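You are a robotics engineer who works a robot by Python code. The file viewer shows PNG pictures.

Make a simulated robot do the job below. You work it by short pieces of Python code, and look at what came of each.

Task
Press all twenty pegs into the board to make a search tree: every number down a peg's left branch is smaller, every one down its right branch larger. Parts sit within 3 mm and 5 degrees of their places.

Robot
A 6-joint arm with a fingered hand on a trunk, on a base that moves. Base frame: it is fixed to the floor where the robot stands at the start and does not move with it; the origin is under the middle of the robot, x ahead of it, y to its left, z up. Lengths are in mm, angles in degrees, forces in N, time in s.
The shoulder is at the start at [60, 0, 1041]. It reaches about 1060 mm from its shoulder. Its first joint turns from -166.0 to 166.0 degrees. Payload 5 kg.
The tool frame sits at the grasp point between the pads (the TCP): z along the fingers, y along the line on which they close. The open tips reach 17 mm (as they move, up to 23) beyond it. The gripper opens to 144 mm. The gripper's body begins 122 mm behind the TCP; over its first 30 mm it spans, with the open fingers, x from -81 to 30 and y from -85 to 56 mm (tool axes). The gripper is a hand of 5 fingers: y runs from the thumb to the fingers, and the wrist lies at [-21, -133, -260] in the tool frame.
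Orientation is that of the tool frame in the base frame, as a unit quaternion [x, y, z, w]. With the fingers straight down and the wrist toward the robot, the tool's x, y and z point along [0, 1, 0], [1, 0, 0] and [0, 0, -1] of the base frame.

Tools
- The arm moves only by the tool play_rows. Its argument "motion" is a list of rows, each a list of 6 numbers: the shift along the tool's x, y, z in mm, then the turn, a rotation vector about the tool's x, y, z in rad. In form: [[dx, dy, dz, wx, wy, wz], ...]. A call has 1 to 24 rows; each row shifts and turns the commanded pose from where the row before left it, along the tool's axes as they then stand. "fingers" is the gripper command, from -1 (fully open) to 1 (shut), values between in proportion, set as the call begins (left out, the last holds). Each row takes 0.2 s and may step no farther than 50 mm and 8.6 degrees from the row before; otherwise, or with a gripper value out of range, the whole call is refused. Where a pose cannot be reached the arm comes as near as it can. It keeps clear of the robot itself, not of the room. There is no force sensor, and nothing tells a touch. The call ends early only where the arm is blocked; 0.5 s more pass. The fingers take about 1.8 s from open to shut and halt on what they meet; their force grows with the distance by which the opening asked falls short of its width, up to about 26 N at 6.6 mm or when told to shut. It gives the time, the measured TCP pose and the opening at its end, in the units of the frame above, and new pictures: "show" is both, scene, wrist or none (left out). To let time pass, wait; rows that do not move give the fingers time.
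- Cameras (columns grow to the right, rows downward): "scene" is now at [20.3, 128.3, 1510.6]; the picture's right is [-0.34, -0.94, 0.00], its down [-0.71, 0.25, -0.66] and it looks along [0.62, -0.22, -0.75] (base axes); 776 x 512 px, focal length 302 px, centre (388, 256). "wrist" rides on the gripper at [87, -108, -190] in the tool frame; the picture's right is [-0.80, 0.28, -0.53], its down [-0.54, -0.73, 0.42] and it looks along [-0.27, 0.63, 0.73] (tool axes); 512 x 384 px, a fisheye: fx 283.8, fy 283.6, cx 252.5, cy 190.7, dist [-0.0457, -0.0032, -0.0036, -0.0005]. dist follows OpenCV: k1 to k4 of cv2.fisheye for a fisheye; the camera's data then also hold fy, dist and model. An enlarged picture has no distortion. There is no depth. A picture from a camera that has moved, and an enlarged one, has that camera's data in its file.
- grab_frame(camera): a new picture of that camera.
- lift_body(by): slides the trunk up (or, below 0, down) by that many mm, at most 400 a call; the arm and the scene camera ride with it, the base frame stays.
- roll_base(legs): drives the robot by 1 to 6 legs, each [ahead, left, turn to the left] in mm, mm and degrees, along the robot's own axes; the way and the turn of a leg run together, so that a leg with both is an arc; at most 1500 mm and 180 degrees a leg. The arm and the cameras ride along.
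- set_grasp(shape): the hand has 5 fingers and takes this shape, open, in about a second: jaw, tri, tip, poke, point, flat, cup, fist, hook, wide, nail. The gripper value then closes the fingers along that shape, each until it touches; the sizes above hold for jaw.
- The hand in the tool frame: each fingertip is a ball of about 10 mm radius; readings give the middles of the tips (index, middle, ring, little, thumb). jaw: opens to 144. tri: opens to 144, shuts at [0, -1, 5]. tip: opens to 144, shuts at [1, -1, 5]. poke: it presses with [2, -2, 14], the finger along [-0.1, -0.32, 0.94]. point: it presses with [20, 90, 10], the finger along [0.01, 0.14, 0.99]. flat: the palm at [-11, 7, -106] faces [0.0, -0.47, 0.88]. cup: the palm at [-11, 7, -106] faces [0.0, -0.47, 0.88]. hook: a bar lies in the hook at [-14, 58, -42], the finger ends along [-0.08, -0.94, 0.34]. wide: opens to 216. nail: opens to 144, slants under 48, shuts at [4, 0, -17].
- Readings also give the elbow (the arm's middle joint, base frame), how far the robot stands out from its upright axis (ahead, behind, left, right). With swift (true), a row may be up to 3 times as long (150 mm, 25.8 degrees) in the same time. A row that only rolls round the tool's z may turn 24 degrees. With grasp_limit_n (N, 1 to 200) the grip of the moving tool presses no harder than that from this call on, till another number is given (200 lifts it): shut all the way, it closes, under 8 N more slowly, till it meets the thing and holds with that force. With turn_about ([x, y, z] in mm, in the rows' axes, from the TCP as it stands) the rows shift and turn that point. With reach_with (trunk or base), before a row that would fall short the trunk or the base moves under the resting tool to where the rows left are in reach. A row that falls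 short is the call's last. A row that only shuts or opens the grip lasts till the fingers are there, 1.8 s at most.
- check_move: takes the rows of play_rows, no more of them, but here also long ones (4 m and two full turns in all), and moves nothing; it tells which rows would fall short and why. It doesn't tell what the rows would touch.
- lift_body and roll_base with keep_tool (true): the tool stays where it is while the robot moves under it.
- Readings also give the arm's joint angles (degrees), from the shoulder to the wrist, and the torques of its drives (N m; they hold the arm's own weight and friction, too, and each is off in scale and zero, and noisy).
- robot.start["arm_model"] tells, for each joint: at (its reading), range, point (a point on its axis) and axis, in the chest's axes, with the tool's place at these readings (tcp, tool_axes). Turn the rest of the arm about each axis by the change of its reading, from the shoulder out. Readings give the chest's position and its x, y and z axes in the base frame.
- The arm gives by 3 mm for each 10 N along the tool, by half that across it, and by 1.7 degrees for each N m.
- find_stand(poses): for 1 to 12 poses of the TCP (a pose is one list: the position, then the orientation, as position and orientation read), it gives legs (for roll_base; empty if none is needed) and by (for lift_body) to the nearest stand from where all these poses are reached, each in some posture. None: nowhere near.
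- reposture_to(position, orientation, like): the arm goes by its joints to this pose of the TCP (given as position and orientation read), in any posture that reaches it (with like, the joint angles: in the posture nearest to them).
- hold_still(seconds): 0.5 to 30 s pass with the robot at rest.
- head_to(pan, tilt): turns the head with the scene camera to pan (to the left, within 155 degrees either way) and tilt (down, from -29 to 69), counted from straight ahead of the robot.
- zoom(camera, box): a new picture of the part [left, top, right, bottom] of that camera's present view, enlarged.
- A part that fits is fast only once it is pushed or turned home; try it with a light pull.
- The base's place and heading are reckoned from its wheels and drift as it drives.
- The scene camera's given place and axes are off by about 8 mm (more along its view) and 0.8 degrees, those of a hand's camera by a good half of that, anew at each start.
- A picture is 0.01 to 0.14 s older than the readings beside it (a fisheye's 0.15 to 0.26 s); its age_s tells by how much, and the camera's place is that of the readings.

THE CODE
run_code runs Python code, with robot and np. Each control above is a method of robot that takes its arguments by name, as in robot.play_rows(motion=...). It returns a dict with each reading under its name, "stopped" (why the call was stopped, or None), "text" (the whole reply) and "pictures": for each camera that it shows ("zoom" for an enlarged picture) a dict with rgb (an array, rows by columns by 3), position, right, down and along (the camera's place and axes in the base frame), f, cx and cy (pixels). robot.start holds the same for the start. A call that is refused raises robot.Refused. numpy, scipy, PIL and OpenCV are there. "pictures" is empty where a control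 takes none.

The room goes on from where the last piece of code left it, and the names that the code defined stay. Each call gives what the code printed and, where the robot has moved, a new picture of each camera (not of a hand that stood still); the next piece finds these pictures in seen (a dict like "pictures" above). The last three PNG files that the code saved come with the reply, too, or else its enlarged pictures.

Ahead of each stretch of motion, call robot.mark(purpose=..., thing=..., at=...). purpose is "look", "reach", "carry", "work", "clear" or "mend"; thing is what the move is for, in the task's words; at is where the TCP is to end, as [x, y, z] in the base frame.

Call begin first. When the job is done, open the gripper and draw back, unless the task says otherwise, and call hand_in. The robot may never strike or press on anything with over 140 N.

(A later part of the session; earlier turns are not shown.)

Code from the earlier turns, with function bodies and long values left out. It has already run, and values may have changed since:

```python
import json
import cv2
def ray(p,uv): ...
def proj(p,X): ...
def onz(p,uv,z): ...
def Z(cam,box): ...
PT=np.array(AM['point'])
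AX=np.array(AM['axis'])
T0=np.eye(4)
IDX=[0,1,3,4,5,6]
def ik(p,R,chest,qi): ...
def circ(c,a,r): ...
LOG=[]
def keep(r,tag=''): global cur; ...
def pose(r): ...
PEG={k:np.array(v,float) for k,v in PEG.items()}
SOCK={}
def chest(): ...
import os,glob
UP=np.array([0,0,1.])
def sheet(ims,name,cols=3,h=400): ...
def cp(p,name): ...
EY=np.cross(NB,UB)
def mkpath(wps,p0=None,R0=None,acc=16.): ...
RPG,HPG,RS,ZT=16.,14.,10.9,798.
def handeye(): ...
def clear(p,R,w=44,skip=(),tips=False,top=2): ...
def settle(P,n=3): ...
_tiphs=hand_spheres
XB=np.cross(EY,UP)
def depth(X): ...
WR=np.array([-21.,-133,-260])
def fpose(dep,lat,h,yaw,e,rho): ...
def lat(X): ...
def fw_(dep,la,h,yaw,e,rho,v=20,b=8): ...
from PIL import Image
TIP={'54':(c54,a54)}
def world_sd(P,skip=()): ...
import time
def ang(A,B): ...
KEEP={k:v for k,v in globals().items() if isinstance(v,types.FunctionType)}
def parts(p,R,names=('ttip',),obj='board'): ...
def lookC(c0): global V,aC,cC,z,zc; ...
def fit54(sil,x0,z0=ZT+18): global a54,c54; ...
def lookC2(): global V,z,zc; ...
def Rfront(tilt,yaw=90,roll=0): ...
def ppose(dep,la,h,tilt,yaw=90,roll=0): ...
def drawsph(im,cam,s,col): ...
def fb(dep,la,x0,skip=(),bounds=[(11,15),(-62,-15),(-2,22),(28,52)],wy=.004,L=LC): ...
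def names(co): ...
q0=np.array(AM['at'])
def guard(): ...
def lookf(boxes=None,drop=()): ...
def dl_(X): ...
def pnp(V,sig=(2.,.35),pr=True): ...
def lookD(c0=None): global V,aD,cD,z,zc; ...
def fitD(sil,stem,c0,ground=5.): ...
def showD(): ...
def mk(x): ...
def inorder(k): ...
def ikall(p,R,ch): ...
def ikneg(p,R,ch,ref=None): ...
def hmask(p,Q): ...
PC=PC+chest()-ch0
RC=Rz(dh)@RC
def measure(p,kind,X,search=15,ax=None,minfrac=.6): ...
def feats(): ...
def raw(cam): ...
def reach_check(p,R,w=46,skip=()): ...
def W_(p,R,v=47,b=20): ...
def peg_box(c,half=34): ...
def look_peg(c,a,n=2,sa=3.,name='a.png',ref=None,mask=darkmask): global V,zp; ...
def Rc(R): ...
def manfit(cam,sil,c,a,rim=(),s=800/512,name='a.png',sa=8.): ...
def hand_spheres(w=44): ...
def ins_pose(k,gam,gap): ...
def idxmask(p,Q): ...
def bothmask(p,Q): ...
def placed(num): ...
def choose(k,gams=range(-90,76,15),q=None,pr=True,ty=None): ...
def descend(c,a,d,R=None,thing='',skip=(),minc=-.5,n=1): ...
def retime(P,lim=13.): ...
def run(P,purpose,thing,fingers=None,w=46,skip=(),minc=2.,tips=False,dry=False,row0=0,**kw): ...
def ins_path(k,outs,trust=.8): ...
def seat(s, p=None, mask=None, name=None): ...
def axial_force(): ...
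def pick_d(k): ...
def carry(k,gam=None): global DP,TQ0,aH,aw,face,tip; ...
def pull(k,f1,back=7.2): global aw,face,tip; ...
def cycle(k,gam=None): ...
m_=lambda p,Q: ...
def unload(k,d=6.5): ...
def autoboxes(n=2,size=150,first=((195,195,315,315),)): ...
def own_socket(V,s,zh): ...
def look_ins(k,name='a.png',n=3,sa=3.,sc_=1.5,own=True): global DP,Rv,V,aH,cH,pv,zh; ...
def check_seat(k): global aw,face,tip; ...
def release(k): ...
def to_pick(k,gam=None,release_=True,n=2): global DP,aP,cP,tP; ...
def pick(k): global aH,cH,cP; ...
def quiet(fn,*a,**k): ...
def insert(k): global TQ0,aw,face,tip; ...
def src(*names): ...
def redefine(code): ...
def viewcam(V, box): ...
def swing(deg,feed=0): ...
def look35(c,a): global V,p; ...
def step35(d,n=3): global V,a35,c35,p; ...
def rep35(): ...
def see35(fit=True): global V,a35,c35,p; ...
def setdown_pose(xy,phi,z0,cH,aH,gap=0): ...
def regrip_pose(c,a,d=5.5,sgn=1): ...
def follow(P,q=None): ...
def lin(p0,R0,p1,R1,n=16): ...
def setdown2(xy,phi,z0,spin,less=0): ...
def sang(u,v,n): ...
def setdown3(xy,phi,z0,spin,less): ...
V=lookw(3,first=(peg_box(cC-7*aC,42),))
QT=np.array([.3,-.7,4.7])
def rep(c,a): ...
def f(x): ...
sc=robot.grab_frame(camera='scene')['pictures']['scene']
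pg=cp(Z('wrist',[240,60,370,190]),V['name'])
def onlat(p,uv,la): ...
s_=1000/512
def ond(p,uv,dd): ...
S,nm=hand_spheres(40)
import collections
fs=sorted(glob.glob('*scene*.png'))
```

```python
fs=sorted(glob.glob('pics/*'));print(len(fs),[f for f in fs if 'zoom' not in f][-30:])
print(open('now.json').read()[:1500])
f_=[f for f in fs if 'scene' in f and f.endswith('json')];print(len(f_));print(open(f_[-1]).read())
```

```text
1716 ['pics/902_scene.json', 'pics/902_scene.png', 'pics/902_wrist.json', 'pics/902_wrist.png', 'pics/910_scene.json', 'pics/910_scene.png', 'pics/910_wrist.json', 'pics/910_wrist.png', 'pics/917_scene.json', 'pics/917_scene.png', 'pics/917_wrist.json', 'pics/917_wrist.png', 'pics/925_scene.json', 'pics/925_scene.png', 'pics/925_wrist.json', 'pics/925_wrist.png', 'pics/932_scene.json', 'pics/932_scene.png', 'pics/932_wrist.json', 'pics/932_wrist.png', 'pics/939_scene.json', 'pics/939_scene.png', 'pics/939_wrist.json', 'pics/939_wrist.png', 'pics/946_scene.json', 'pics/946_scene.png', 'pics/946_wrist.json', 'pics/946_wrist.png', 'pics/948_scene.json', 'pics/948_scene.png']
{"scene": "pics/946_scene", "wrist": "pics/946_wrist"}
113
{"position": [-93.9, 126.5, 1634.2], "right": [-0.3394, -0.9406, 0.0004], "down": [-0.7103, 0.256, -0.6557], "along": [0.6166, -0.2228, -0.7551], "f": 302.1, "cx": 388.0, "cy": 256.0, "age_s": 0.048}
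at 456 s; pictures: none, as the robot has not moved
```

```python
def loadany(fn):
    d=json.load(open(fn+'.json'));p={k:(np.array(v,float) if isinstance(v,list) else v) for k,v in d.items()};p['rgb']=np.array(Image.open(fn+'.png').convert('RGB'));return p
# match scene pictures to log entries through the wrist camera's place
hp,hR=handeye()
LG=[(r,pose(r)[0]+pose(r)[1]@np.array([87,-108,-190.])) for t_,r in LOG if 'position' in r and 'joint angles' in r]
SC=[]
for f in f_:
    w_=f.replace('scene','wrist')
    if os.path.exists(w_):
        pw=np.array(json.load(open(w_))['position']);i=int(np.argmin([np.linalg.norm(x-pw) for r,x in LG]))
        if np.linalg.norm(LG[i][1]-pw)<3:SC.append((f[:-5],LG[i][0]))
print(len(SC))
redefine('''
def arm_spheres(q,ch,head=0.):
    T,pts=fk(q,True);sh,el,wr=pts[1],pts[3],pts[5]
    # the forearm runs along joint 5's axis, which passes 82 mm beside the elbow
    f=wr-pts[4];f/=np.linalg.norm(f);k=wr-f*((wr-el)@f);u=(el-sh);n=np.cross(u,wr-el);n/=np.linalg.norm(n)
    S=[[*sh,78.]];nm=['shoulder']
    for t in np.linspace(.1,.9,9):S.append([*(sh+u*t),ARMR[0]]);nm.append('upper')
    for s in(-20,20):S.append([*(el+n*s),ARMR[1]]);nm.append('elbow')
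    for t in np.linspace(.05,.95,13):S.append([*(k+(wr-k)*t),ARMR[2]]);nm.append('fore')
    S=np.array(S);S[:,:3]=S[:,:3]@Rz(head).T+ch;return S,nm
''')
ARMR=[52.,66.,50.]
def drawarm(fn,r,box=None):
    p=loadany(fn);q=np.array(r['joint angles'],float);ch=np.array(r['chest position']);S,nm=arm_spheres(q,ch)
    H_,hn=_tiphs(40);P_,R_=pose(r);m=np.array([x in('wrist','cam','heel','back') for x in hn]);H_=H_[m].copy();H_[:,:3]=H_[:,:3]@R_.T+P_
    im=cv2.resize(p['rgb'],None,fx=3,fy=3,interpolation=cv2.INTER_CUBIC)
    for A,col in((S,(255,0,0)),(H_,(0,160,0))):
        for s in A:
            u=s[:3]-p['position'];L=np.linalg.norm(u);u/=L
            for x in proj(p,circ(s[:3]-u*s[3]**2/L,u,s[3]*np.sqrt(1-(s[3]/L)**2)))[::2]:cv2.circle(im,(int(3*x[0]),int(3*x[1])),1,col,-1)
    c=proj(p,S[-6,:3])[0]*3;x0=int(np.clip(c[0]-400,0,776*3-800));y0=int(np.clip(c[1]-400,0,512*3-800));return im[y0:y0+800,x0:x0+800]
def side(r):
    q=np.array(r['joint angles'],float);S,nm=arm_spheres(q,np.array(r['chest position']));u=S[-1,:3]-S[-12,:3];v=S[-6,:3]-(np.array(r['chest position'])+[21,127,470]);return np.linalg.norm(np.cross(u,v))/np.linalg.norm(u)/np.linalg.norm(v)
o=np.argsort([-side(r) for f,r in SC]);print([(SC[i][0],round(side(SC[i][1]),2),np.array(SC[i][1]['joint angles'])[IDX].round().tolist()) for i in o[:40:2]])
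sheet([drawarm(*SC[i]) for i in o[[0,6,12,20,28,36]]],'a.png',3,660)
```

```text
99
[('pics/042_scene', np.float64(0.71), [-29.0, -15.0, 102.0, -39.0, 72.0, 13.0]), ('pics/071_scene', np.float64(0.71), [-29.0, -15.0, 102.0, -39.0, 72.0, 14.0]), ('pics/523_scene', np.float64(0.52), [14.0, 45.0, 122.0, 28.0, -89.0, 50.0]), ('pics/902_scene', np.float64(0.52), [21.0, 50.0, 117.0, -45.0, -69.0, -37.0]), ('pics/073_scene', np.float64(0.52), [-22.0, -12.0, 136.0, -93.0, 46.0, 33.0]), ('pics/939_scene', np.float64(0.49), [21.0, 51.0, 112.0, -49.0, -69.0, -35.0]), ('pics/917_scene', np.float64(0.48), [20.0, 53.0, 110.0, -49.0, -69.0, -35.0]), ('pics/910_scene', np.float64(0.48), [20.0, 53.0, 110.0, -49.0, -69.0, -35.0]), ('pics/627_scene', np.float64(0.45), [34.0, 53.0, 106.0, -3.0, -87.0, 47.0]), ('pics/832_scene', np.float64(0.43), [-27.0, 36.0, 130.0, 80.0, -55.0, -61.0]), ('pics/090_scene', np.float64(0.43), [-23.0, -6.0, 139.0, -104.0, 46.0, 47.0]), ('pics/868_scene', np.float64(0.41), [-30.0, 50.0, 115.0, 58.0, -95.0, 21.0]), ('pics/181_scene', np.float64(0.39), [-49.0, 59.0, 45.0, -98.0, 99.0, 2.0]), ('pics/892_scene', np.float64(0.39), [18.0, 39.0, 112.0, 31.0, -58.0, 54.0]), ('pics/819_scene', np.float64(0.35), [-9.0, 28.0, 121.0, 150.0, -35.0, -39.0]), ('pics/224_scene', np.float64(0.35), [-22.0, 8.0, 112.0, -62.0, 31.0, 100.0]), ('pics/843_scene', np.float64(0.35), [-6.0, 33.0, 115.0, 4.0, -67.0, 2.0]), ('pics/848_scene', np.float64(0.34), [-6.0, 35.0, 112.0, 4.0, -67.0, 3.0]), ('pics/256_scene', np.float64(0.34), [-14.0, 5.0, 126.0, 45.0, -30.0, -139.0]), ('pics/561_scene', np.float64(0.33), [25.0, 41.0, 103.0, -21.0, -74.0, 32.0])]
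at 456 s; pictures: a.png
```

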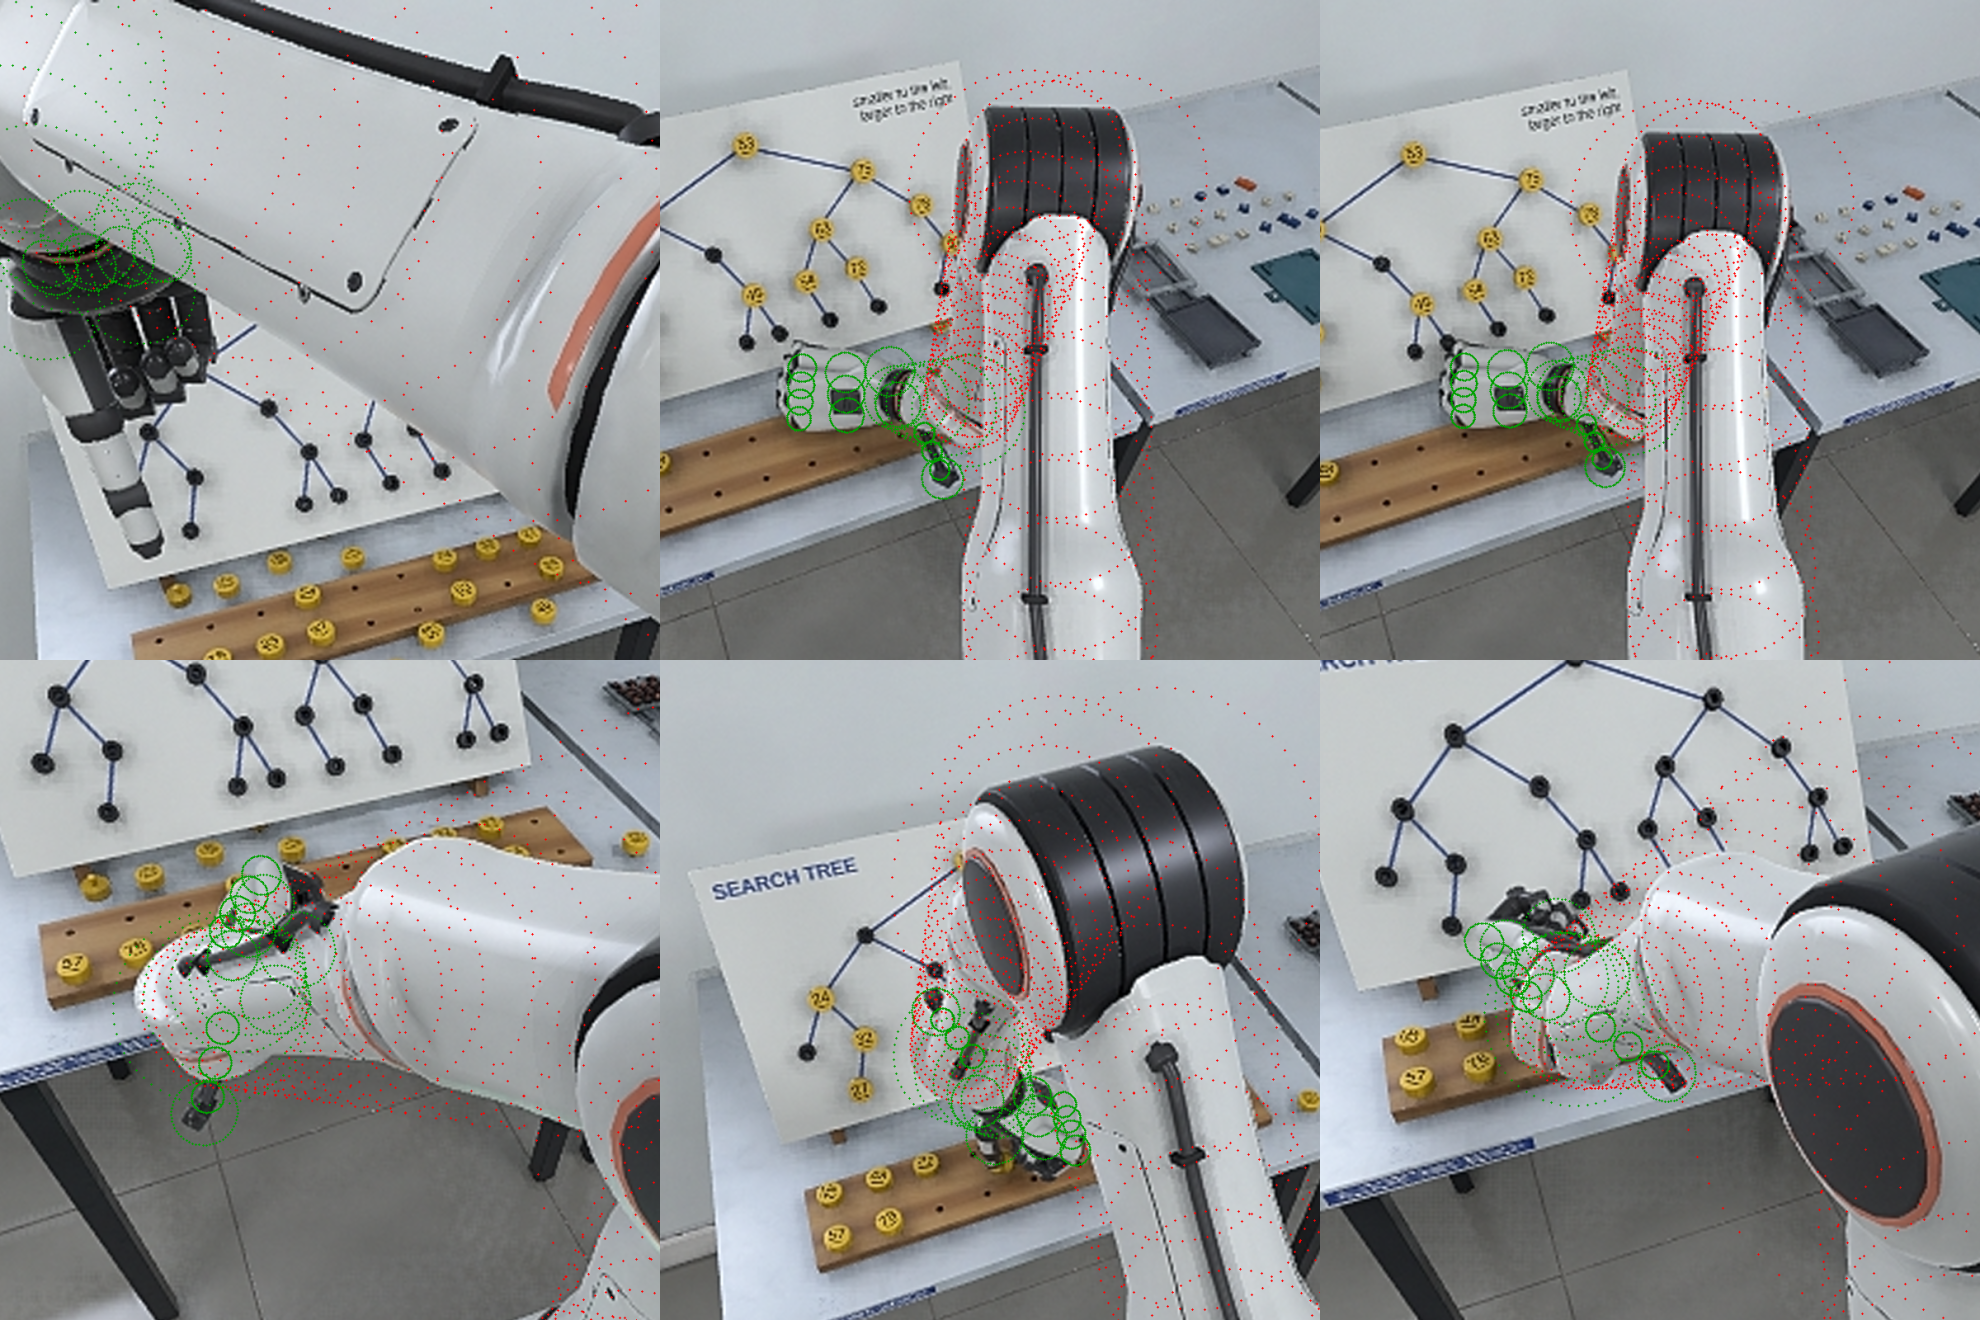

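```python
ARMR=[46.,57.,48.]
redefine('''
def D3(dep,la,h):
    X=CORN+XB*dep+EY*la;X[2]=ZT+h;return X
def tobd(P):
    Q=P-np.array([CORN[0],CORN[1],ZT]);return np.stack([Q@XB,Q@EY,Q[:,2]],1)
def sdpoly(Q,poly):
    poly=np.array(poly,float);d=np.full(len(Q),1e9);ins=np.ones(len(Q),bool)
    for a,b in zip(poly,np.roll(poly,-1,0)):
        e=b-a;w=Q-a;t=np.clip(w@e/(e@e),0,1);d=np.minimum(d,np.linalg.norm(w-t[:,None]*e,axis=1));ins&=(e[0]*w[:,1]-e[1]*w[:,0])>=0
    return np.where(ins,-d,d)
def back_sd(P):
    Q=tobd(P);g=sdpoly(Q[:,[0,2]],GUS);D={}
    for n,(l0,l1) in(('gusL',(-77,-59)),('gusR',(-599.5,-581.5))):
        s=np.maximum(l0-Q[:,1],Q[:,1]-l1);D[n]=np.hypot(np.maximum(g,0),np.maximum(s,0))+np.minimum(np.maximum(g,s),0)
    D['wall']=WALL-Q[:,0];D['sill']=sdbox(Q,[WALL-SILL[0],SILL[1],SILL[2]],[WALL+50,2000,SILL[3]])
    return D
def world_sd(P,skip=()):
    D=_wsd0(P,skip);D.pop('foot',None);D.update(back_sd(P))
    for k,(c,a) in TIP.items():
        if k not in skip:D['t'+k]=np.minimum(sdcyl(P,c,a,16,14),sdcyl(P,c,a,4,26))
    return D
def Rback(tilt,psi,opt='D',roll=0):
    # the hand points to the board's front; psi>0 turns it toward the right end; D: camera below, U: camera above
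    return (Rp(YAW0-90+psi,tilt) if opt=='D' else Rp(YAW0+90+psi,-tilt))@Rz(roll)
def allclear(p,R,q,ch,w=44,skip=(),top=4,head=0.):
    S,nm=hand_spheres(w);A,an=arm_spheres(q,ch,head);P=np.vstack([S[:,:3]@R.T+p,A[:,:3]]);r=np.r_[S[:,3],A[:,3]];nm=list(nm)+an;out=[]
    for k,d in world_sd(P,skip).items():
        d=d-r
        if k in('table','rack'):d[:4]=99
        d[np.array([n in('idx','iDIP','tIP','thumb') for n in nm])&(k=='table')]+=10
        i=np.argmin(d);out.append((round(float(d[i]),1),k,nm[i]))
    return sorted(out)[:top]
''')
if 'world_sd' in KEEP:KEEP['world_sd']=world_sd
GUS=[(-18,0),(245,0),(210,322),(0,25.6)];WALL=440.;SILL=[100,180,250,335]
print(Rback(60,0).round(2))
def chest_at(dr,lr,z=1178):X=D3(dr,lr,0);X[2]=z;return X
for lr in(300,400):
  ch=chest_at(115,lr)
  for opt,tl in(('D',60),('D',55),('U',52)):
    for psi in((-40,-30,-20,-10,0) if opt=='D' else(15,30,45)):
        R=Rback(tl,psi,opt);p_=D3(69,-319,12)-R@QT
        for q in ikall(p_,R,ch):print(lr,opt,tl,psi,q[IDX].round(),allclear(p_,R,q,ch,skip=['37'],top=3))
```

```text
[[ 0.5  0.  -0.9]
 [ 0.  -1.  -0. ]
 [-0.9  0.  -0.5]]
300 D 60 -40 [ 75.  76.  59. -95.  98.  35.] [(5.4, 'board', 'little'), (12.4, 'table', 'cam'), (18.1, 'sRLL', 'little')]
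300 D 60 -40 [ 75.  76.  59. 144. -98. -86.] [(5.4, 'board', 'little'), (12.4, 'table', 'cam'), (18.1, 'sRLL', 'little')]
300 D 60 -30 [ 74.  70.  72. -98.  87.  44.] [(10.1, 'board', 'little'), (12.4, 'table', 'cam'), (22.7, 'sRLL', 'little')]
300 D 60 -30 [ 74.  70.  72. 132. -87. -85.] [(10.1, 'board', 'little'), (12.4, 'table', 'cam'), (22.7, 'sRLL', 'little')]
300 D 60 -20 [  74.   65.   84. -105.   79.   52.] [(12.4, 'table', 'cam'), (14.4, 'board', 'little'), (27.3, 'sRLL', 'little')]
300 D 60 -20 [ 74.  65.  84. 120. -79. -83.] [(12.4, 'table', 'cam'), (14.4, 'board', 'little'), (27.3, 'sRLL', 'little')]
300 D 60 -10 [  74.   61.   94. -115.   73.   61.] [(12.4, 'table', 'cam'), (18.3, 'board', 'little'), (31.9, 'sRLL', 'little')]
300 D 60 -10 [ 74.  61.  94. 106. -73. -79.] [(12.4, 'table', 'cam'), (18.3, 'board', 'little'), (31.9, 'sRLL', 'little')]
300 D 60 0 [  75.   57.  102. -127.   69.   69.] [(12.4, 'table', 'cam'), (21.1, 'board', 'fore'), (33.4, 'gusL', 'fore')]
300 D 60 0 [ 75.  57. 102.  91. -69. -73.] [(12.4, 'table', 'cam'), (21.1, 'board', 'fore'), (33.3, 'gusL', 'fore')]
300 D 55 -40 [ 76.  72.  64. -92.  91.  41.] [(-0.6, 'board', 'little'), (11.8, 'sRLL', 'little'), (14.7, 'table', 'idx')]
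300 D 55 -40 [ 76.  72.  64. 143. -91. -85.] [(-0.6, 'board', 'little'), (11.8, 'sRLL', 'little'), (14.7, 'table', 'idx')]
300 D 55 -30 [ 75.  66.  76. -96.  81.  49.] [(3.4, 'board', 'little'), (14.7, 'table', 'idx'), (17.5, 'sRLL', 'little')]
300 D 55 -30 [ 75.  66.  76. 131. -81. -84.] [(3.4, 'board', 'little'), (14.7, 'table', 'idx'), (17.5, 'sRLL', 'little')]
300 D 55 -20 [  75.   62.   87. -103.   73.   57.] [(7.3, 'board', 'little'), (14.7, 'table', 'idx'), (21.3, 'sRLL', 'little')]
300 D 55 -20 [ 75.  62.  87. 118. -73. -82.] [(7.3, 'board', 'little'), (14.7, 'table', 'idx'), (21.3, 'sRLL', 'little')]
300 D 55 -10 [  75.   58.   96. -113.   67.   65.] [(10.9, 'board', 'little'), (14.7, 'table', 'idx'), (25.3, 'sRLL', 'little')]
300 D 55 -10 [ 75.  58.  96. 103. -67. -78.] [(10.9, 'board', 'little'), (14.7, 'table', 'idx'), (25.3, 'sRLL', 'little')]
300 D 55 0 [  76.   55.  105. -126.   63.   74.] [(10.1, 'board', 'fore'), (14.7, 'table', 'idx'), (26.1, 'gusL', 'fore')]
300 D 55 0 [ 76.  55. 105.  88. -63. -72.] [(10.0, 'board', 'fore'), (14.7, 'table', 'idx'), (26.0, 'gusL', 'fore')]
300 U 52 15 [ 76.  83.  45. -84. 121. 166.] [(-10.1, 'table', 'little'), (5.9, 'gusL', 'elbow'), (8.0, 'board', 'elbow')]
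300 U 52 30 [  74.   72.   69.  160. -100.   61.] [(-10.1, 'table', 'little'), (35.8, 'board', 'iDIP'), (48.6, 'sLRRL', 'iDIP')]
300 U 52 45 [ 73.  64.  86. 140. -84.  59.] [(-10.1, 'table', 'little'), (21.4, 'board', 'iPIP'), (33.9, 'sLRRL', 'iPIP')]
300 U 52 45 [  73.   64.   86.  -88.   84. -170.] [(-10.1, 'table', 'little'), (21.4, 'board', 'iPIP'), (33.9, 'sLRRL', 'iPIP')]
400 D 60 -30 [ 76.  90.  31. -98.  94.  20.] [(-1.0, 'board', 'elbow'), (12.4, 'table', 'cam'), (12.7, 'gusL', 'fore')]
400 D 60 -30 [  76.   90.   31.  139.  -94. -104.] [(-0.9, 'board', 'elbow'), (12.4, 'table', 'cam'), (12.7, 'gusL', 'fore')]
400 D 60 -20 [  76.   78.   55. -101.   81.   35.] [(12.4, 'table', 'cam'), (14.4, 'board', 'little'), (23.6, 'gusL', 'fore')]
400 D 60 -20 [ 76.  78.  55. 125. -81. -99.] [(12.4, 'table', 'cam'), (14.4, 'board', 'little'), (23.6, 'gusL', 'fore')]
400 D 60 -10 [  76.   71.   70. -108.   71.   46.] [(12.4, 'table', 'cam'), (18.3, 'board', 'little'), (22.4, 'gusL', 'fore')]
400 D 60 -10 [ 76.  71.  70. 111. -71. -95.] [(12.4, 'table', 'cam'), (18.3, 'board', 'little'), (22.3, 'gusL', 'fore')]
400 D 60 0 [  77.   66.   81. -119.   64.   57.] [(10.0, 'gusL', 'fore'), (12.4, 'table', 'cam'), (15.3, 'board', 'fore')]
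400 D 60 0 [ 77.  66.  81.  95. -64. -89.] [(10.0, 'gusL', 'fore'), (12.4, 'table', 'cam'), (15.3, 'board', 'fore')]
400 D 55 -30 [ 77.  83.  41. -93.  88.  28.] [(3.4, 'board', 'little'), (13.4, 'gusL', 'fore'), (14.7, 'table', 'idx')]
400 D 55 -30 [  77.   83.   41.  138.  -88. -101.] [(3.4, 'board', 'little'), (13.4, 'gusL', 'fore'), (14.7, 'table', 'idx')]
400 D 55 -20 [ 77.  74.  60. -97.  75.  40.] [(7.3, 'board', 'little'), (14.7, 'table', 'idx'), (21.3, 'sRLL', 'little')]
400 D 55 -20 [ 77.  74.  60. 125. -75. -98.] [(7.3, 'board', 'little'), (14.7, 'table', 'idx'), (21.3, 'sRLL', 'little')]
400 D 55 -10 [  77.   68.   73. -105.   65.   50.] [(10.9, 'board', 'little'), (14.7, 'table', 'idx'), (16.9, 'gusL', 'fore')]
400 D 55 -10 [ 77.  68.  73. 110. -65. -95.] [(10.9, 'board', 'little'), (14.7, 'table', 'idx'), (16.9, 'gusL', 'fore')]
400 D 55 0 [  78.   63.   83. -117.   58.   60.] [(2.1, 'gusL', 'fore'), (4.9, 'board', 'fore'), (14.7, 'table', 'idx')]
400 D 55 0 [ 78.  63.  83.  94. -58. -89.] [(2.0, 'gusL', 'fore'), (4.8, 'board', 'fore'), (14.7, 'table', 'idx')]
400 U 52 30 [ 76. 100.  12. -96. 124. 144.] [(-10.1, 'table', 'little'), (6.6, 'gusL', 'fore'), (10.0, 'board', 'fore')]
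400 U 52 45 [ 76.  76.  59. 146. -91.  47.] [(-10.1, 'table', 'little'), (21.4, 'board', 'iPIP'), (25.8, 'gusL', 'fore')]
at 456 s; pictures: none, as the robot has not moved
```

```python
def bestback(dep,la,h,ch,psis=(-30,-20,-10,0,10),tls=(60,63),w=44,skip=('37','92')):
    best=None
    for tl in tls:
        for psi in psis:
            R=Rback(tl,psi);p_=D3(dep,la,h)-R@QT;w_=p_+R@WR-(ch+[60,0,0])
            q,e=ik(p_,R,ch,[-np.degrees(np.arctan2(w_[1],w_[0])),65,0,80,110,-75,-85])
            if e>.5:continue
            c=[x for x in allclear(p_,R,q,ch,w,skip,top=6) if x[1]!='table' and x[1][0]!='s' or x[1]=='sill']
            if best is None or c[0][0]>best[0][0][0]:best=(c[:2],tl,psi,q[IDX].round().tolist())
    return best
for lr in(290,):
  ch=chest_at(118,lr)
  for dep in(8,25,45,60):
    for la in(-250,-350,-420,-470,-520):print(lr,dep,la,bestback(dep,la,14,ch))
```

```text
290 8 -250 ([(-17.4, 'board', 'little'), (6.5, 'gusL', 'fore')], 63, -10, [78.0, 56.0, 110.0, 97.0, -76.0, -66.0])
290 8 -350 ([(-17.4, 'board', 'little')], 63, -10, [80.0, 63.0, 90.0, 100.0, -72.0, -81.0])
290 8 -420 ([(-17.4, 'board', 'little')], 63, -10, [81.0, 70.0, 73.0, 104.0, -70.0, -93.0])
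290 8 -470 ([(-18.4, 'board', 'fore'), (29.4, 'gusR', 'idx')], 63, -10, [82.0, 77.0, 58.0, 108.0, -69.0, -103.0])
290 8 -520 ([(-27.6, 'board', 'fore'), (-20.2, 'gusR', 'idx')], 60, -10, [83.0, 86.0, 38.0, 116.0, -66.0, -117.0])
290 25 -250 ([(-14.3, 'board', 'little'), (17.1, 'gusL', 'fore')], 63, -10, [76.0, 56.0, 109.0, 99.0, -77.0, -66.0])
290 25 -350 ([(-11.2, 'board', 'fore'), (29.2, 'gusL', 'fore')], 63, 0, [80.0, 60.0, 99.0, 86.0, -69.0, -75.0])
290 25 -420 ([(-13.3, 'board', 'fore')], 63, 0, [81.0, 66.0, 84.0, 90.0, -65.0, -86.0])
290 25 -470 ([(-14.3, 'board', 'little'), (29.4, 'gusR', 'idx')], 63, -10, [80.0, 78.0, 57.0, 110.0, -70.0, -103.0])
290 25 -520 ([(-20.6, 'board', 'fore'), (-4.4, 'gusR', 'iPIP')], 63, 0, [82.0, 79.0, 55.0, 99.0, -60.0, -107.0])
290 45 -250 ([(2.1, 'board', 'little'), (31.2, 'gusL', 'fore')], 63, -10, [74.0, 57.0, 109.0, 102.0, -77.0, -67.0])
290 45 -350 ([(5.6, 'board', 'little'), (36.5, 'gusL', 'fore')], 63, 0, [78.0, 60.0, 98.0, 89.0, -70.0, -75.0])
290 45 -420 ([(2.2, 'board', 'fore')], 63, 0, [79.0, 66.0, 83.0, 92.0, -66.0, -87.0])
290 45 -470 ([(2.1, 'board', 'little'), (29.4, 'gusR', 'idx')], 63, -10, [78.0, 78.0, 56.0, 112.0, -72.0, -103.0])
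290 45 -520 ([(-5.7, 'board', 'fore'), (-4.4, 'gusR', 'iPIP')], 63, 0, [80.0, 79.0, 54.0, 101.0, -61.0, -108.0])
290 60 -250 ([(14.4, 'board', 'little'), (42.5, 'gusL', 'fore')], 63, -10, [72.0, 57.0, 108.0, 104.0, -78.0, -67.0])
290 60 -350 ([(17.8, 'board', 'little'), (43.5, 'gusL', 'fore')], 63, 0, [76.0, 60.0, 98.0, 91.0, -71.0, -76.0])
290 60 -420 ([(14.4, 'board', 'little')], 63, -10, [76.0, 71.0, 71.0, 110.0, -73.0, -94.0])
290 60 -470 ([(14.4, 'board', 'little'), (29.4, 'gusR', 'idx')], 63, -10, [77.0, 79.0, 55.0, 113.0, -73.0, -103.0])
290 60 -520 ([(-4.4, 'gusR', 'iPIP'), (-0.1, 'board', 'fore')], 60, 0, [80.0, 78.0, 55.0, 103.0, -59.0, -108.0])
at 456 s; pictures: none, as the robot has not moved
```

```python
redefine('''
def fastik(p,R,ch,q):
    q=np.array(q,float)
    for it in range(25):
        T,pts=fk(q,True);e=np.r_[p-ch-T[:3,3],300*Rot.from_matrix(R@T[:3,:3].T).as_rotvec()]
        if np.linalg.norm(e)<.05:break
        J=np.zeros((6,6));Tm=np.eye(3)
        for n,i in enumerate(IDX):
            a=Tm@AXN[i];J[:3,n]=np.cross(a,T[:3,3]-pts[i]);J[3:,n]=300*a;Tm=Tm@Rot.from_rotvec(AXN[i]*np.radians(q[i]-q0[i])).as_matrix()
        dq=np.degrees(np.linalg.solve(J.T@J+30*np.eye(6),J.T@e));dq*=min(1,25/np.abs(dq).max());q[IDX]=np.clip(q[IDX]+dq,RNG[IDX,0],RNG[IDX,1])
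    return q,np.linalg.norm(e)
def handclear(p,R,skip,w=44):
    S,nm=hand_spheres(w);P=S[:,:3]@R.T+p;D=world_sd(P,skip);return min((D[k]-S[:,3]).min()+(4 if k in('table','gusR') else 0) for k in('table','board','gusL','gusR','wall'))
''')
AXN=AX/np.maximum(np.linalg.norm(AX,axis=1,keepdims=True),1e-9)
SKIP=['37','92']+list(SOCK)+list(PEG)
SHAPE='point';ch=chest_at(118,290);t0=time.time()
def searchf(dep,la,h):
    out=[]
    for yw in range(160,261,10):
        for e in range(0,56,8):
            for rho_ in range(-180,180,20):
                p_,R=fpose(dep,la,h,yw,e,rho_);w_=p_+R@WR-(ch+[60,0,0])
                if np.linalg.norm(w_)>762:continue
                c=handclear(p_,R,SKIP)
                if c<-3:continue
                for j in([110,-75,-85],[-100,75,50],[0,-50,0],[0,50,0]):
                    q,er=fastik(p_,R,ch,[-np.degrees(np.arctan2(w_[1],w_[0])),65,0,70,*j])
                    if er<.5:
                        A,an=arm_spheres(q,ch);D=world_sd(A[:,:3],SKIP);ca=min((D[k]-A[:,3]).min() for k in D);out.append((round(min(c,ca/2),1),round(c,1),round(ca,1),yw,e,rho_,q[IDX].round().tolist()));break
    return sorted(out,reverse=True)
for X in((14,-569,12),(15,-545,12)):
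    o=searchf(*X);print(X,len(o),time.time()-t0);[print('  ',x) for x in o[:5]]
SHAPE='tip'
```

```text
(14, -569, 12) 14 1.6948964595794678
   (np.float64(-3.0), np.float64(1.1), np.float64(-5.9), 240, 48, -160, [80.0, 82.0, 42.0, 134.0, -66.0, -6.0])
   (np.float64(-3.1), np.float64(0.6), np.float64(-6.3), 190, 8, 40, [80.0, 80.0, 49.0, 109.0, -67.0, -162.0])
   (np.float64(-3.5), np.float64(0.6), np.float64(-7.0), 220, 48, -100, [80.0, 80.0, 57.0, 109.0, -68.0, -25.0])
   (np.float64(-3.9), np.float64(2.1), np.float64(-7.8), 230, 48, -120, [80.0, 79.0, 57.0, 110.0, -65.0, -14.0])
   (np.float64(-6.1), np.float64(1.1), np.float64(-12.1), 240, 48, -140, [81.0, 77.0, 59.0, 112.0, -59.0, -7.0])
(15, -545, 12) 25 4.07834005355835
   (np.float64(3.3), np.float64(5.7), np.float64(6.6), 190, 0, 40, [78.0, 81.0, 54.0, 104.0, -76.0, -153.0])
   (np.float64(1.7), np.float64(1.7), np.float64(6.2), 230, 48, -140, [79.0, 82.0, 49.0, 127.0, -71.0, -7.0])
   (np.float64(0.4), np.float64(0.4), np.float64(4.0), 190, 48, -60, [78.0, 83.0, 48.0, 125.0, -81.0, -56.0])
   (np.float64(0.0), np.float64(4.0), np.float64(0.1), 220, 0, 100, [80.0, 76.0, 57.0, -105.0, 58.0, -81.0])
   (np.float64(-0.3), np.float64(5.7), np.float64(-0.7), 200, 0, 60, [80.0, 76.0, 59.0, -113.0, 65.0, -34.0])
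at 456 s; pictures: none, as the robot has not moved
```

```python
SHAPE='point';t0=time.time()
def fcl(p,R,skip=('37','92')):
    S,nm=hand_spheres();P=S[:,:3]@R.T+p;D=world_sd(P,skip);o=[]
    for k in D:
        d=D[k]-S[:,3];i=np.argmin(d);o.append((round(float(d[i]),1),k,nm[i]))
    return sorted(o)
for dep,la in((20,-569),(35,-569),(35,-510),(45,-510)):
  for yw in(-60,-45,-30,-15,0,15,30,45):
    best=None
    for e in(0,3,6,10,14):
        for rho_ in range(-10,171,12):
            for h in(11,13):
                p_,R=fpose(dep,la,h,yw,e,rho_);c=fcl(p_,R,SKIP)
                if best is None or c[0][0]+.2*c[1][0]>best[0]:best=(c[0][0]+.2*c[1][0],c[:2],h,e,rho_,p_,R)
    q,er=fastik(best[5],best[6],chest(),[20,50,0,110,40,-70,-140])
    print(dep,la,yw,best[1:5],q[IDX].round(),round(er))
  print(time.time()-t0)
SHAPE='tip'
```

```text
20 -569 -60 ([(2.6, 'board', 'idx2'), (2.7, 'table', 'idx2')], 13, 0, 50) [   7.   54.  112.   54.  -73. -126.] 0
20 -569 -45 ([(2.7, 'table', 'idx2'), (2.9, 'board', 'idx2')], 13, 0, 62) [  13.   51.  116.   33.  -67. -136.] 0
20 -569 -30 ([(1.9, 'board', 'idx2'), (3.0, 'gusR', 'tip')], 13, 3, 86) [  15.   47.  116.   22.  -52. -164.] 0
20 -569 -15 ([(1.8, 'rack', 'idx3'), (2.0, 'board', 'idx2')], 13, 3, 86) [  25.   47.  116.   -9.  -54. -154.] 0
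20 -569 0 ([(1.5, 'table', 'tip'), (2.9, 'board', 'idx2')], 11, 6, 62) [  39.   53.  101.  -57.  -62. -103.] 0
20 -569 15 ([(-4.0, 'gusR', 'idx2'), (-0.4, 'board', 'idx2')], 11, 14, 74) [ 39.  52.  92. -84. -58. -97.] 0
20 -569 30 ([(-10.6, 'gusR', 'idx2'), (0.8, 'board', 'idx2')], 11, 10, 98) [  40.   53.   93.  -83.  -60. -130.] 0
20 -569 45 ([(-14.6, 'gusR', 'idx2'), (-4.5, 'board', 'idx2')], 13, 14, 98) [  41.   59.   77.  -99.  -72. -117.] 0
2.128140926361084
35 -569 -60 ([(-1.5, 'board', 'ttip'), (0.7, 'table', 'idx2')], 11, 0, 38) [   8.   58.  111.   51.  -80. -109.] 0
35 -569 -45 ([(0.7, 'board', 'ttip'), (0.7, 'rack', 'side')], 13, 0, 38) [  19.   56.  115.   24.  -82. -103.] 0
35 -569 -30 ([(0.3, 'board', 'ttip'), (1.5, 'table', 'tip')], 11, 3, 38) [ 31.  55. 112.  -7. -75. -98.] 0
35 -569 -15 ([(0.5, 'board', 'ttip'), (1.1, 'gusR', 'ttip')], 11, 6, 26) [ 41.  61.  99. -37. -78. -73.] 0
35 -569 0 ([(-1.5, 'board', 'ttip'), (1.0, 'rack', 'mid')], 13, 3, 98) [  29.   49.  112.  -27.  -53. -161.] 0
35 -569 15 ([(-7.6, 'gusR', 'idx2'), (-3.7, 'board', 'idx2')], 13, 10, 110) [  32.   48.  107.  -51.  -46. -165.] 0
35 -569 30 ([(-14.6, 'gusR', 'idx2'), (-5.7, 'board', 'idx2')], 11, 14, 122) [  36.   51.  102.  -68.  -48. -171.] 0
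35 -569 45 ([(-18.7, 'gusR', 'idx2'), (-7.9, 'rack', 'little')], 13, 10, 122) [  42.   59.   88.  -83.  -65. -159.] 0
4.177433967590332
35 -510 -60 ([(-1.5, 'board', 'ttip'), (0.7, 'table', 'idx2')], 11, 0, 38) [   1.   57.  112.   59.  -82. -110.] 0
35 -510 -45 ([(0.7, 'board', 'ttip'), (0.7, 'rack', 'side')], 13, 0, 38) [  12.   56.  118.   33.  -85. -103.] 0
35 -510 -30 ([(0.3, 'board', 'ttip'), (1.5, 'table', 'tip')], 11, 3, 38) [  24.   54.  117.    2.  -78. -100.] 0
35 -510 -15 ([(0.5, 'board', 'ttip'), (1.5, 'table', 'tip')], 11, 6, 26) [ 35.  58. 106. -29. -80. -78.] 0
35 -510 0 ([(-2.0, 'board', 'ttip'), (3.5, 'table', 'tip')], 13, 6, 98) [  22.   45.  116.  -19.  -49. -165.] 0
35 -510 15 ([(-2.5, 'rack', 'ring'), (-2.4, 'board', 'ttip')], 13, 6, 110) [  28.   48.  114.  -35.  -53. -172.] 4
35 -510 30 ([(-5.6, 'board', 'ttip'), (3.5, 'table', 'tip')], 13, 10, 110) [  33.   49.  104.  -67.  -53. -157.] 0
35 -510 45 ([(-8.1, 'board', 'idx2'), (-0.5, 'rack', 'little')], 11, 14, 122) [  36.   53.   97.  -81.  -57. -164.] 0
6.24225640296936
45 -510 -60 ([(-9.0, 'board', 'ttip'), (2.7, 'table', 'idx2')], 13, 0, 38) [   1.   57.  110.   59.  -80. -111.] 0
45 -510 -45 ([(-4.3, 'board', 'idx3'), (1.5, 'table', 'tip')], 11, 6, 26) [ 15.  56. 116.  27. -82. -90.] 0
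45 -510 -30 ([(-3.0, 'board', 'ttip'), (1.5, 'table', 'tip')], 11, 6, 26) [ 26.  56. 114.  -2. -81. -86.] 0
45 -510 -15 ([(-7.6, 'board', 'ttip'), (0.7, 'rack', 'cam')], 11, 6, 26) [ 35.  59. 105. -29. -79. -78.] 0
45 -510 0 ([(-9.7, 'board', 'ttip'), (3.5, 'table', 'tip')], 13, 3, 98) [  22.   48.  115.  -17.  -54. -165.] 0
45 -510 15 ([(-11.3, 'board', 'ttip'), (3.5, 'table', 'tip')], 13, 10, 110) [  26.   46.  112.  -41.  -45. -170.] 0
45 -510 30 ([(-12.1, 'board', 'ttip'), (1.5, 'rack', 'little')], 13, 14, 122) [  30.   48.  107.  -59.  -46. -172.] 24
45 -510 45 ([(-14.4, 'board', 'thumb'), (1.5, 'table', 'tip')], 11, 10, 74) [ 37.  68.  61. -94. -89. -82.] 0
8.436902284622192
at 456 s; pictures: none, as the robot has not moved
```

```python
SHAPE='point';cD,aD=TIP['92'];print(dlh(cD),aD)
HP_,HR_=handeye()
redefine('''
def fplan(dep,la,yw,x0,skip=('37','92'),pr=True,wy=.01):
    # x: h, yaw, elevation, roll
    x0=np.array([x0[0],yw,x0[1],x0[2]],float)
    def f(x):
        p,R=fpose(dep,la,*x);S,nm=hand_spheres();P=S[:,:3]@R.T+p;D=world_sd(P,skip)
        big=np.array([0 if n in('tip','idx2') else 2. for n in nm]);c=np.array([(D[k]-S[:,3]-big).min() for k in D])
        return np.log(np.exp(-np.minimum(c,12)*1.2).sum())/1.2+np.sum(np.array([.05,wy,.004,.002])*(x-x0)**2)
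    s=minimize(f,x0,method='Nelder-Mead',options=dict(xatol=.2,fatol=1e-2,maxfev=200,initial_simplex=np.vstack([x0,x0+np.diag([1,4,3,8.])])))
    p,R=fpose(dep,la,*s.x);q,er=fastik(p,R,chest(),[20,50,0,110,10,-70,-110])
    if pr:print(dep,la,s.x.round(1),fcl(p,R,skip)[:4],'cam',dlh(p+R@HP_),q[IDX].round(),round(er))
    return [dep,la,*s.x]
''')
for yw in(-30,-15,0):
  for dep,la in((-25,-577),(-10,-565),(10,-569),(33,-569),(30,-520),(33,-470)):
    fplan(dep,la,yw,[12.5,5,40])
SHAPE='tip'
```

```text
[-4.2, -565.7, 21.2] [-0.7 -0.1  0.7]
-25 -577 [ 18.4 -31.2  17.7  40.5] [(7.4, 'gusR', 'tip'), (8.9, 'table', 'tip'), (10.9, 'rack', 'idx3'), (11.2, 'board', 'tip')] cam [-292.2, -623.9, 120.1] [ 34.  42. 119. -25. -52. -94.] 0
-10 -565 [ 14.6 -30.6  13.3  41. ] [(5.1, 'table', 'tip'), (5.3, 'board', 'tip'), (7.1, 'gusR', 'tip'), (9.0, 'rack', 'idx3')] cam [-282.5, -610.5, 101.8] [ 32.  45. 119. -17. -59. -98.] 0
10 -569 [ 12.  -30.6   7.9  42.9] [(2.3, 'board', 'tip'), (2.5, 'table', 'tip'), (3.0, 'gusR', 'tip'), (5.8, 'rack', 'idx3')] cam [-267.4, -610.1, 84.7] [  31.   49.  116.  -11.  -66. -103.] 0
33 -569 [ 11.4 -30.9   4.6  33.2] [(0.9, 'board', 'idx2'), (1.9, 'table', 'tip'), (3.0, 'gusR', 'tip'), (4.0, 'rack', 'side')] cam [-252.3, -609.4, 41.5] [ 31.  55. 112.  -8. -76. -93.] 0
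30 -520 [ 11.9 -33.9   3.3  42.7] [(1.6, 'board', 'idx2'), (2.4, 'table', 'tip'), (4.6, 'rack', 'idx3'), (11.1, 'sRLRR', 'ring')] cam [-253.6, -542.6, 66.4] [  21.   52.  118.    8.  -75. -107.] 0
33 -470 [ 13.7 -34.    5.4  48.5] [(-1.9, 'board', 'idx2'), (3.0, '74', 'side'), (4.2, 'table', 'tip'), (5.3, 'sRLRR', 'mid')] cam [-244.7, -490.1, 93.8] [  13.   48.  121.   16.  -68. -116.] 0
-25 -577 [ 18.4 -15.8  20.2  39.9] [(7.4, 'gusR', 'tip'), (8.9, 'table', 'tip'), (10.8, 'rack', 'idx2'), (11.2, 'board', 'tip')] cam [-266.6, -694.3, 127.1] [ 41.  45. 109. -57. -54. -76.] 0
-10 -565 [ 14.6 -15.3  15.2  41. ] [(5.1, 'table', 'tip'), (5.2, 'board', 'tip'), (7.1, 'gusR', 'tip'), (8.7, 'rack', 'idx3')] cam [-257.9, -681.8, 108.6] [ 39.  48. 109. -48. -59. -84.] 0
10 -569 [ 12.  -15.    9.2  42.8] [(2.2, 'board', 'tip'), (2.5, 'table', 'tip'), (3.0, 'gusR', 'tip'), (5.6, 'rack', 'idx3')] cam [-244.4, -683.7, 89.6] [ 39.  51. 108. -41. -64. -91.] 0
33 -569 [ 11.2 -19.3   6.4  26.9] [(0.5, 'board', 'idx2'), (1.7, 'table', 'tip'), (3.0, 'gusR', 'tip'), (3.5, 'rack', 'idx3')] cam [-239.4, -666.1, 28.1] [ 39.  59. 103. -30. -77. -78.] 0
30 -520 [ 11.4 -18.7   6.2  32. ] [(0.8, 'board', 'idx2'), (1.9, 'table', 'tip'), (3.8, 'rack', 'idx3'), (30.9, 'gusR', 'ttip')] cam [-239.8, -620.5, 43.8] [ 34.  55. 110. -25. -76. -86.] 0
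33 -470 [ 10.9 -16.8   6.9  25.3] [(0.4, 'board', 'idx2'), (1.4, 'table', 'tip'), (3.8, 'rack', 'idx3'), (4.8, '74', 'back')] cam [-235.3, -578.2, 25.0] [ 31.  56. 112. -21. -81. -81.] 0
-25 -577 [18.5  0.1 21.  40. ] [(7.5, 'gusR', 'tip'), (9.0, 'table', 'tip'), (10.7, 'rack', 'idx2'), (11.1, 'board', 'tip')] cam [-223.5, -755.9, 130.5] [ 44.  51.  95. -79. -64. -60.] 0
-10 -565 [14.6  0.1 15.6 41.1] [(5.1, 'table', 'tip'), (5.2, 'board', 'tip'), (7.1, 'gusR', 'tip'), (8.7, 'rack', 'idx3')] cam [-217.2, -743.4, 110.3] [ 43.  53.  96. -71. -67. -69.] 0
10 -569 [12.   0.2  9.5 42.4] [(2.2, 'board', 'tip'), (2.5, 'table', 'tip'), (3.0, 'gusR', 'tip'), (5.5, 'rack', 'idx3')] cam [-205.2, -746.8, 89.4] [ 43.  57.  94. -64. -71. -76.] 0
33 -569 [16.4 -8.4  1.2 69.8] [(-1.2, 'board', 'idx2'), (3.0, 'gusR', 'tip'), (4.0, 'rack', 'idx3'), (6.9, 'table', 'tip')] cam [-207.9, -673.6, 138.7] [  34.   51.  109.  -33.  -61. -125.] 0
30 -520 [14.6 -8.1  2.7 67. ] [(-0.2, 'board', 'idx2'), (4.2, 'rack', 'idx3'), (5.1, 'table', 'tip'), (16.3, 'sRLRR', 'ring')] cam [-208.2, -631.9, 135.6] [  30.   49.  113.  -30.  -61. -124.] 0
33 -470 [16.3 -8.4  1.3 70. ] [(-1.2, 'board', 'idx2'), (4.1, 'rack', 'idx3'), (6.8, 'table', 'tip'), (7.1, '74', 'mid')] cam [-207.6, -574.3, 139.4] [  23.   48.  118.  -17.  -64. -132.] 0
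at 456 s; pictures: none, as the robot has not moved
```

```python
SHAPE='point';pF,RF=fpose(-105,-575,105,-28,22,40)
print(fcl(pF,RF,())[:3]);SHAPE='tip';print(clear(pF,RF,144,top=3))
P=retime(mkpath([(PC-XB*22+UP*4,RC,14,10),(PC-XB*50+UP*45,RC,35,25),W_(pF,RF,47,0)]))
run(P,'reach','peg 92',w=48,skip=['37'],minc=1,tips=True)
r=keep(robot.set_grasp(shape='point'));SHAPE='point';print(r['fingertips'],r['time_s'],pose(r)[0]-PC)
```

```text
[(77.5, 'rack', 'tip'), (95.5, 'table', 'tip'), (101.2, 'sRRRL', 'tip')]
[(98.5, 'rack', 'idx'), (98.7, 'sRRRL', 'nail'), (99.0, 'table', 'tip')]
12 rows; ik err 0.0 max dq [3. 5. 4. 2. 4. 6.] min|J6| 46 end [ 42.  23. 129. -51. -46. -77.] 
   clear [(5.7, 'table', 'tip', 0), (7.8, 'board', 'tip', 0), (11.9, '74', 'thumb', 0), (24.9, 'rack', 'tIP', 2)]
t 458.6 pos [ 487.5 -321.2  977.4] err [-0.1  0.1  0.8] ang 0.64 open 49.8 q [ 42.  23. 129. -52. -46. -75.] chest z 1163.7
[[19.9, 91.3, -0.9], [-14.5, -9.5, -78.2], [-34.3, -13.8, -85.3], [-51.3, -15.0, -85.7], [25.4, 46.3, -39.0]] 460.2 [ 0.1 -0.4  1.3]
at 460 s; pictures: scene, wrist
```

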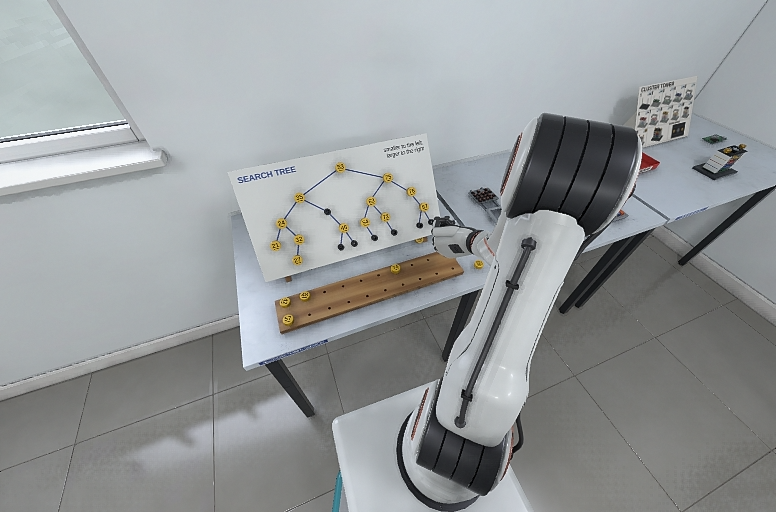

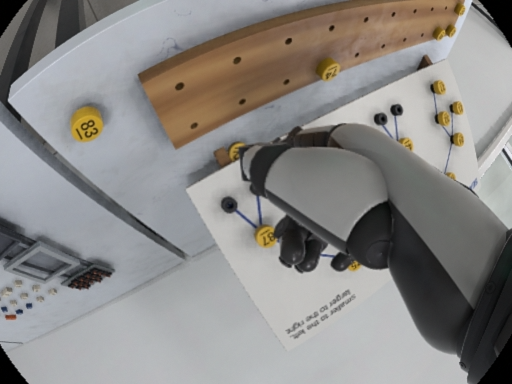

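```python
DP=np.array([0.,-1,1.])
x1=[-36,-579,17,-25,15,41]
P=settle(retime(mkpath([fw_(-52,-579,36,-25,17,41,35,12),fw_(*x1,v=12,b=0)])))
run(P,'reach','peg 92',minc=2,tips=True)
redefine('''
def lookp(c=None,a=None,half=40,n=3):
    global V,pz,XT
    V=lookw(n,first=(peg_box(pose(cur)[0]+pose(cur)[1]@PT_J['tip'],45),),pr=False);XT=pv+Rv@PT_J['tip'];pz=zat(XT if c is None else .5*(XT+c),half);ov(pz,c,a)
    print(len(V['meas']),'marks; tip',dlh(XT),'read',cur['fingertips'][0],'DP',DP,'torq',np.array(cur['joint torques'])[IDX].round(1).tolist())
''')
lookp(cD,aD)
z=Z('scene',[395,215,455,255]);Image.fromarray(z['rgb']).save('b.png')
```

```text
9 rows; ik err 0.0 max dq [1. 6. 3. 5. 3. 5.] min|J6| 46 end [ 38.  44. 118. -33. -58. -92.] 
   clear [(2.0, 'rack', 'idx2', 5), (7.5, 'table', 'tip', 5), (13.7, 't92', 'tip', 5), (30.6, 'board', 'tip', 3)]
t 462.1 pos [ 552.8 -320.2  890.3] err [ 2.  -1.4 -0.1] ang 0.50 open 0.3 q [ 38.  44. 118. -34. -58. -92.] chest z 1163.7
18 marks; tip [-34.3, -580.1, 16.4] read [20.0, 89.3, 0.1] DP [ 2.  -2.6  0.1] torq [-0.1, -28.7, -8.2, 0.7, -2.1, 0.0]
at 462 s; pictures: scene, wrist, a.png, b.png
```

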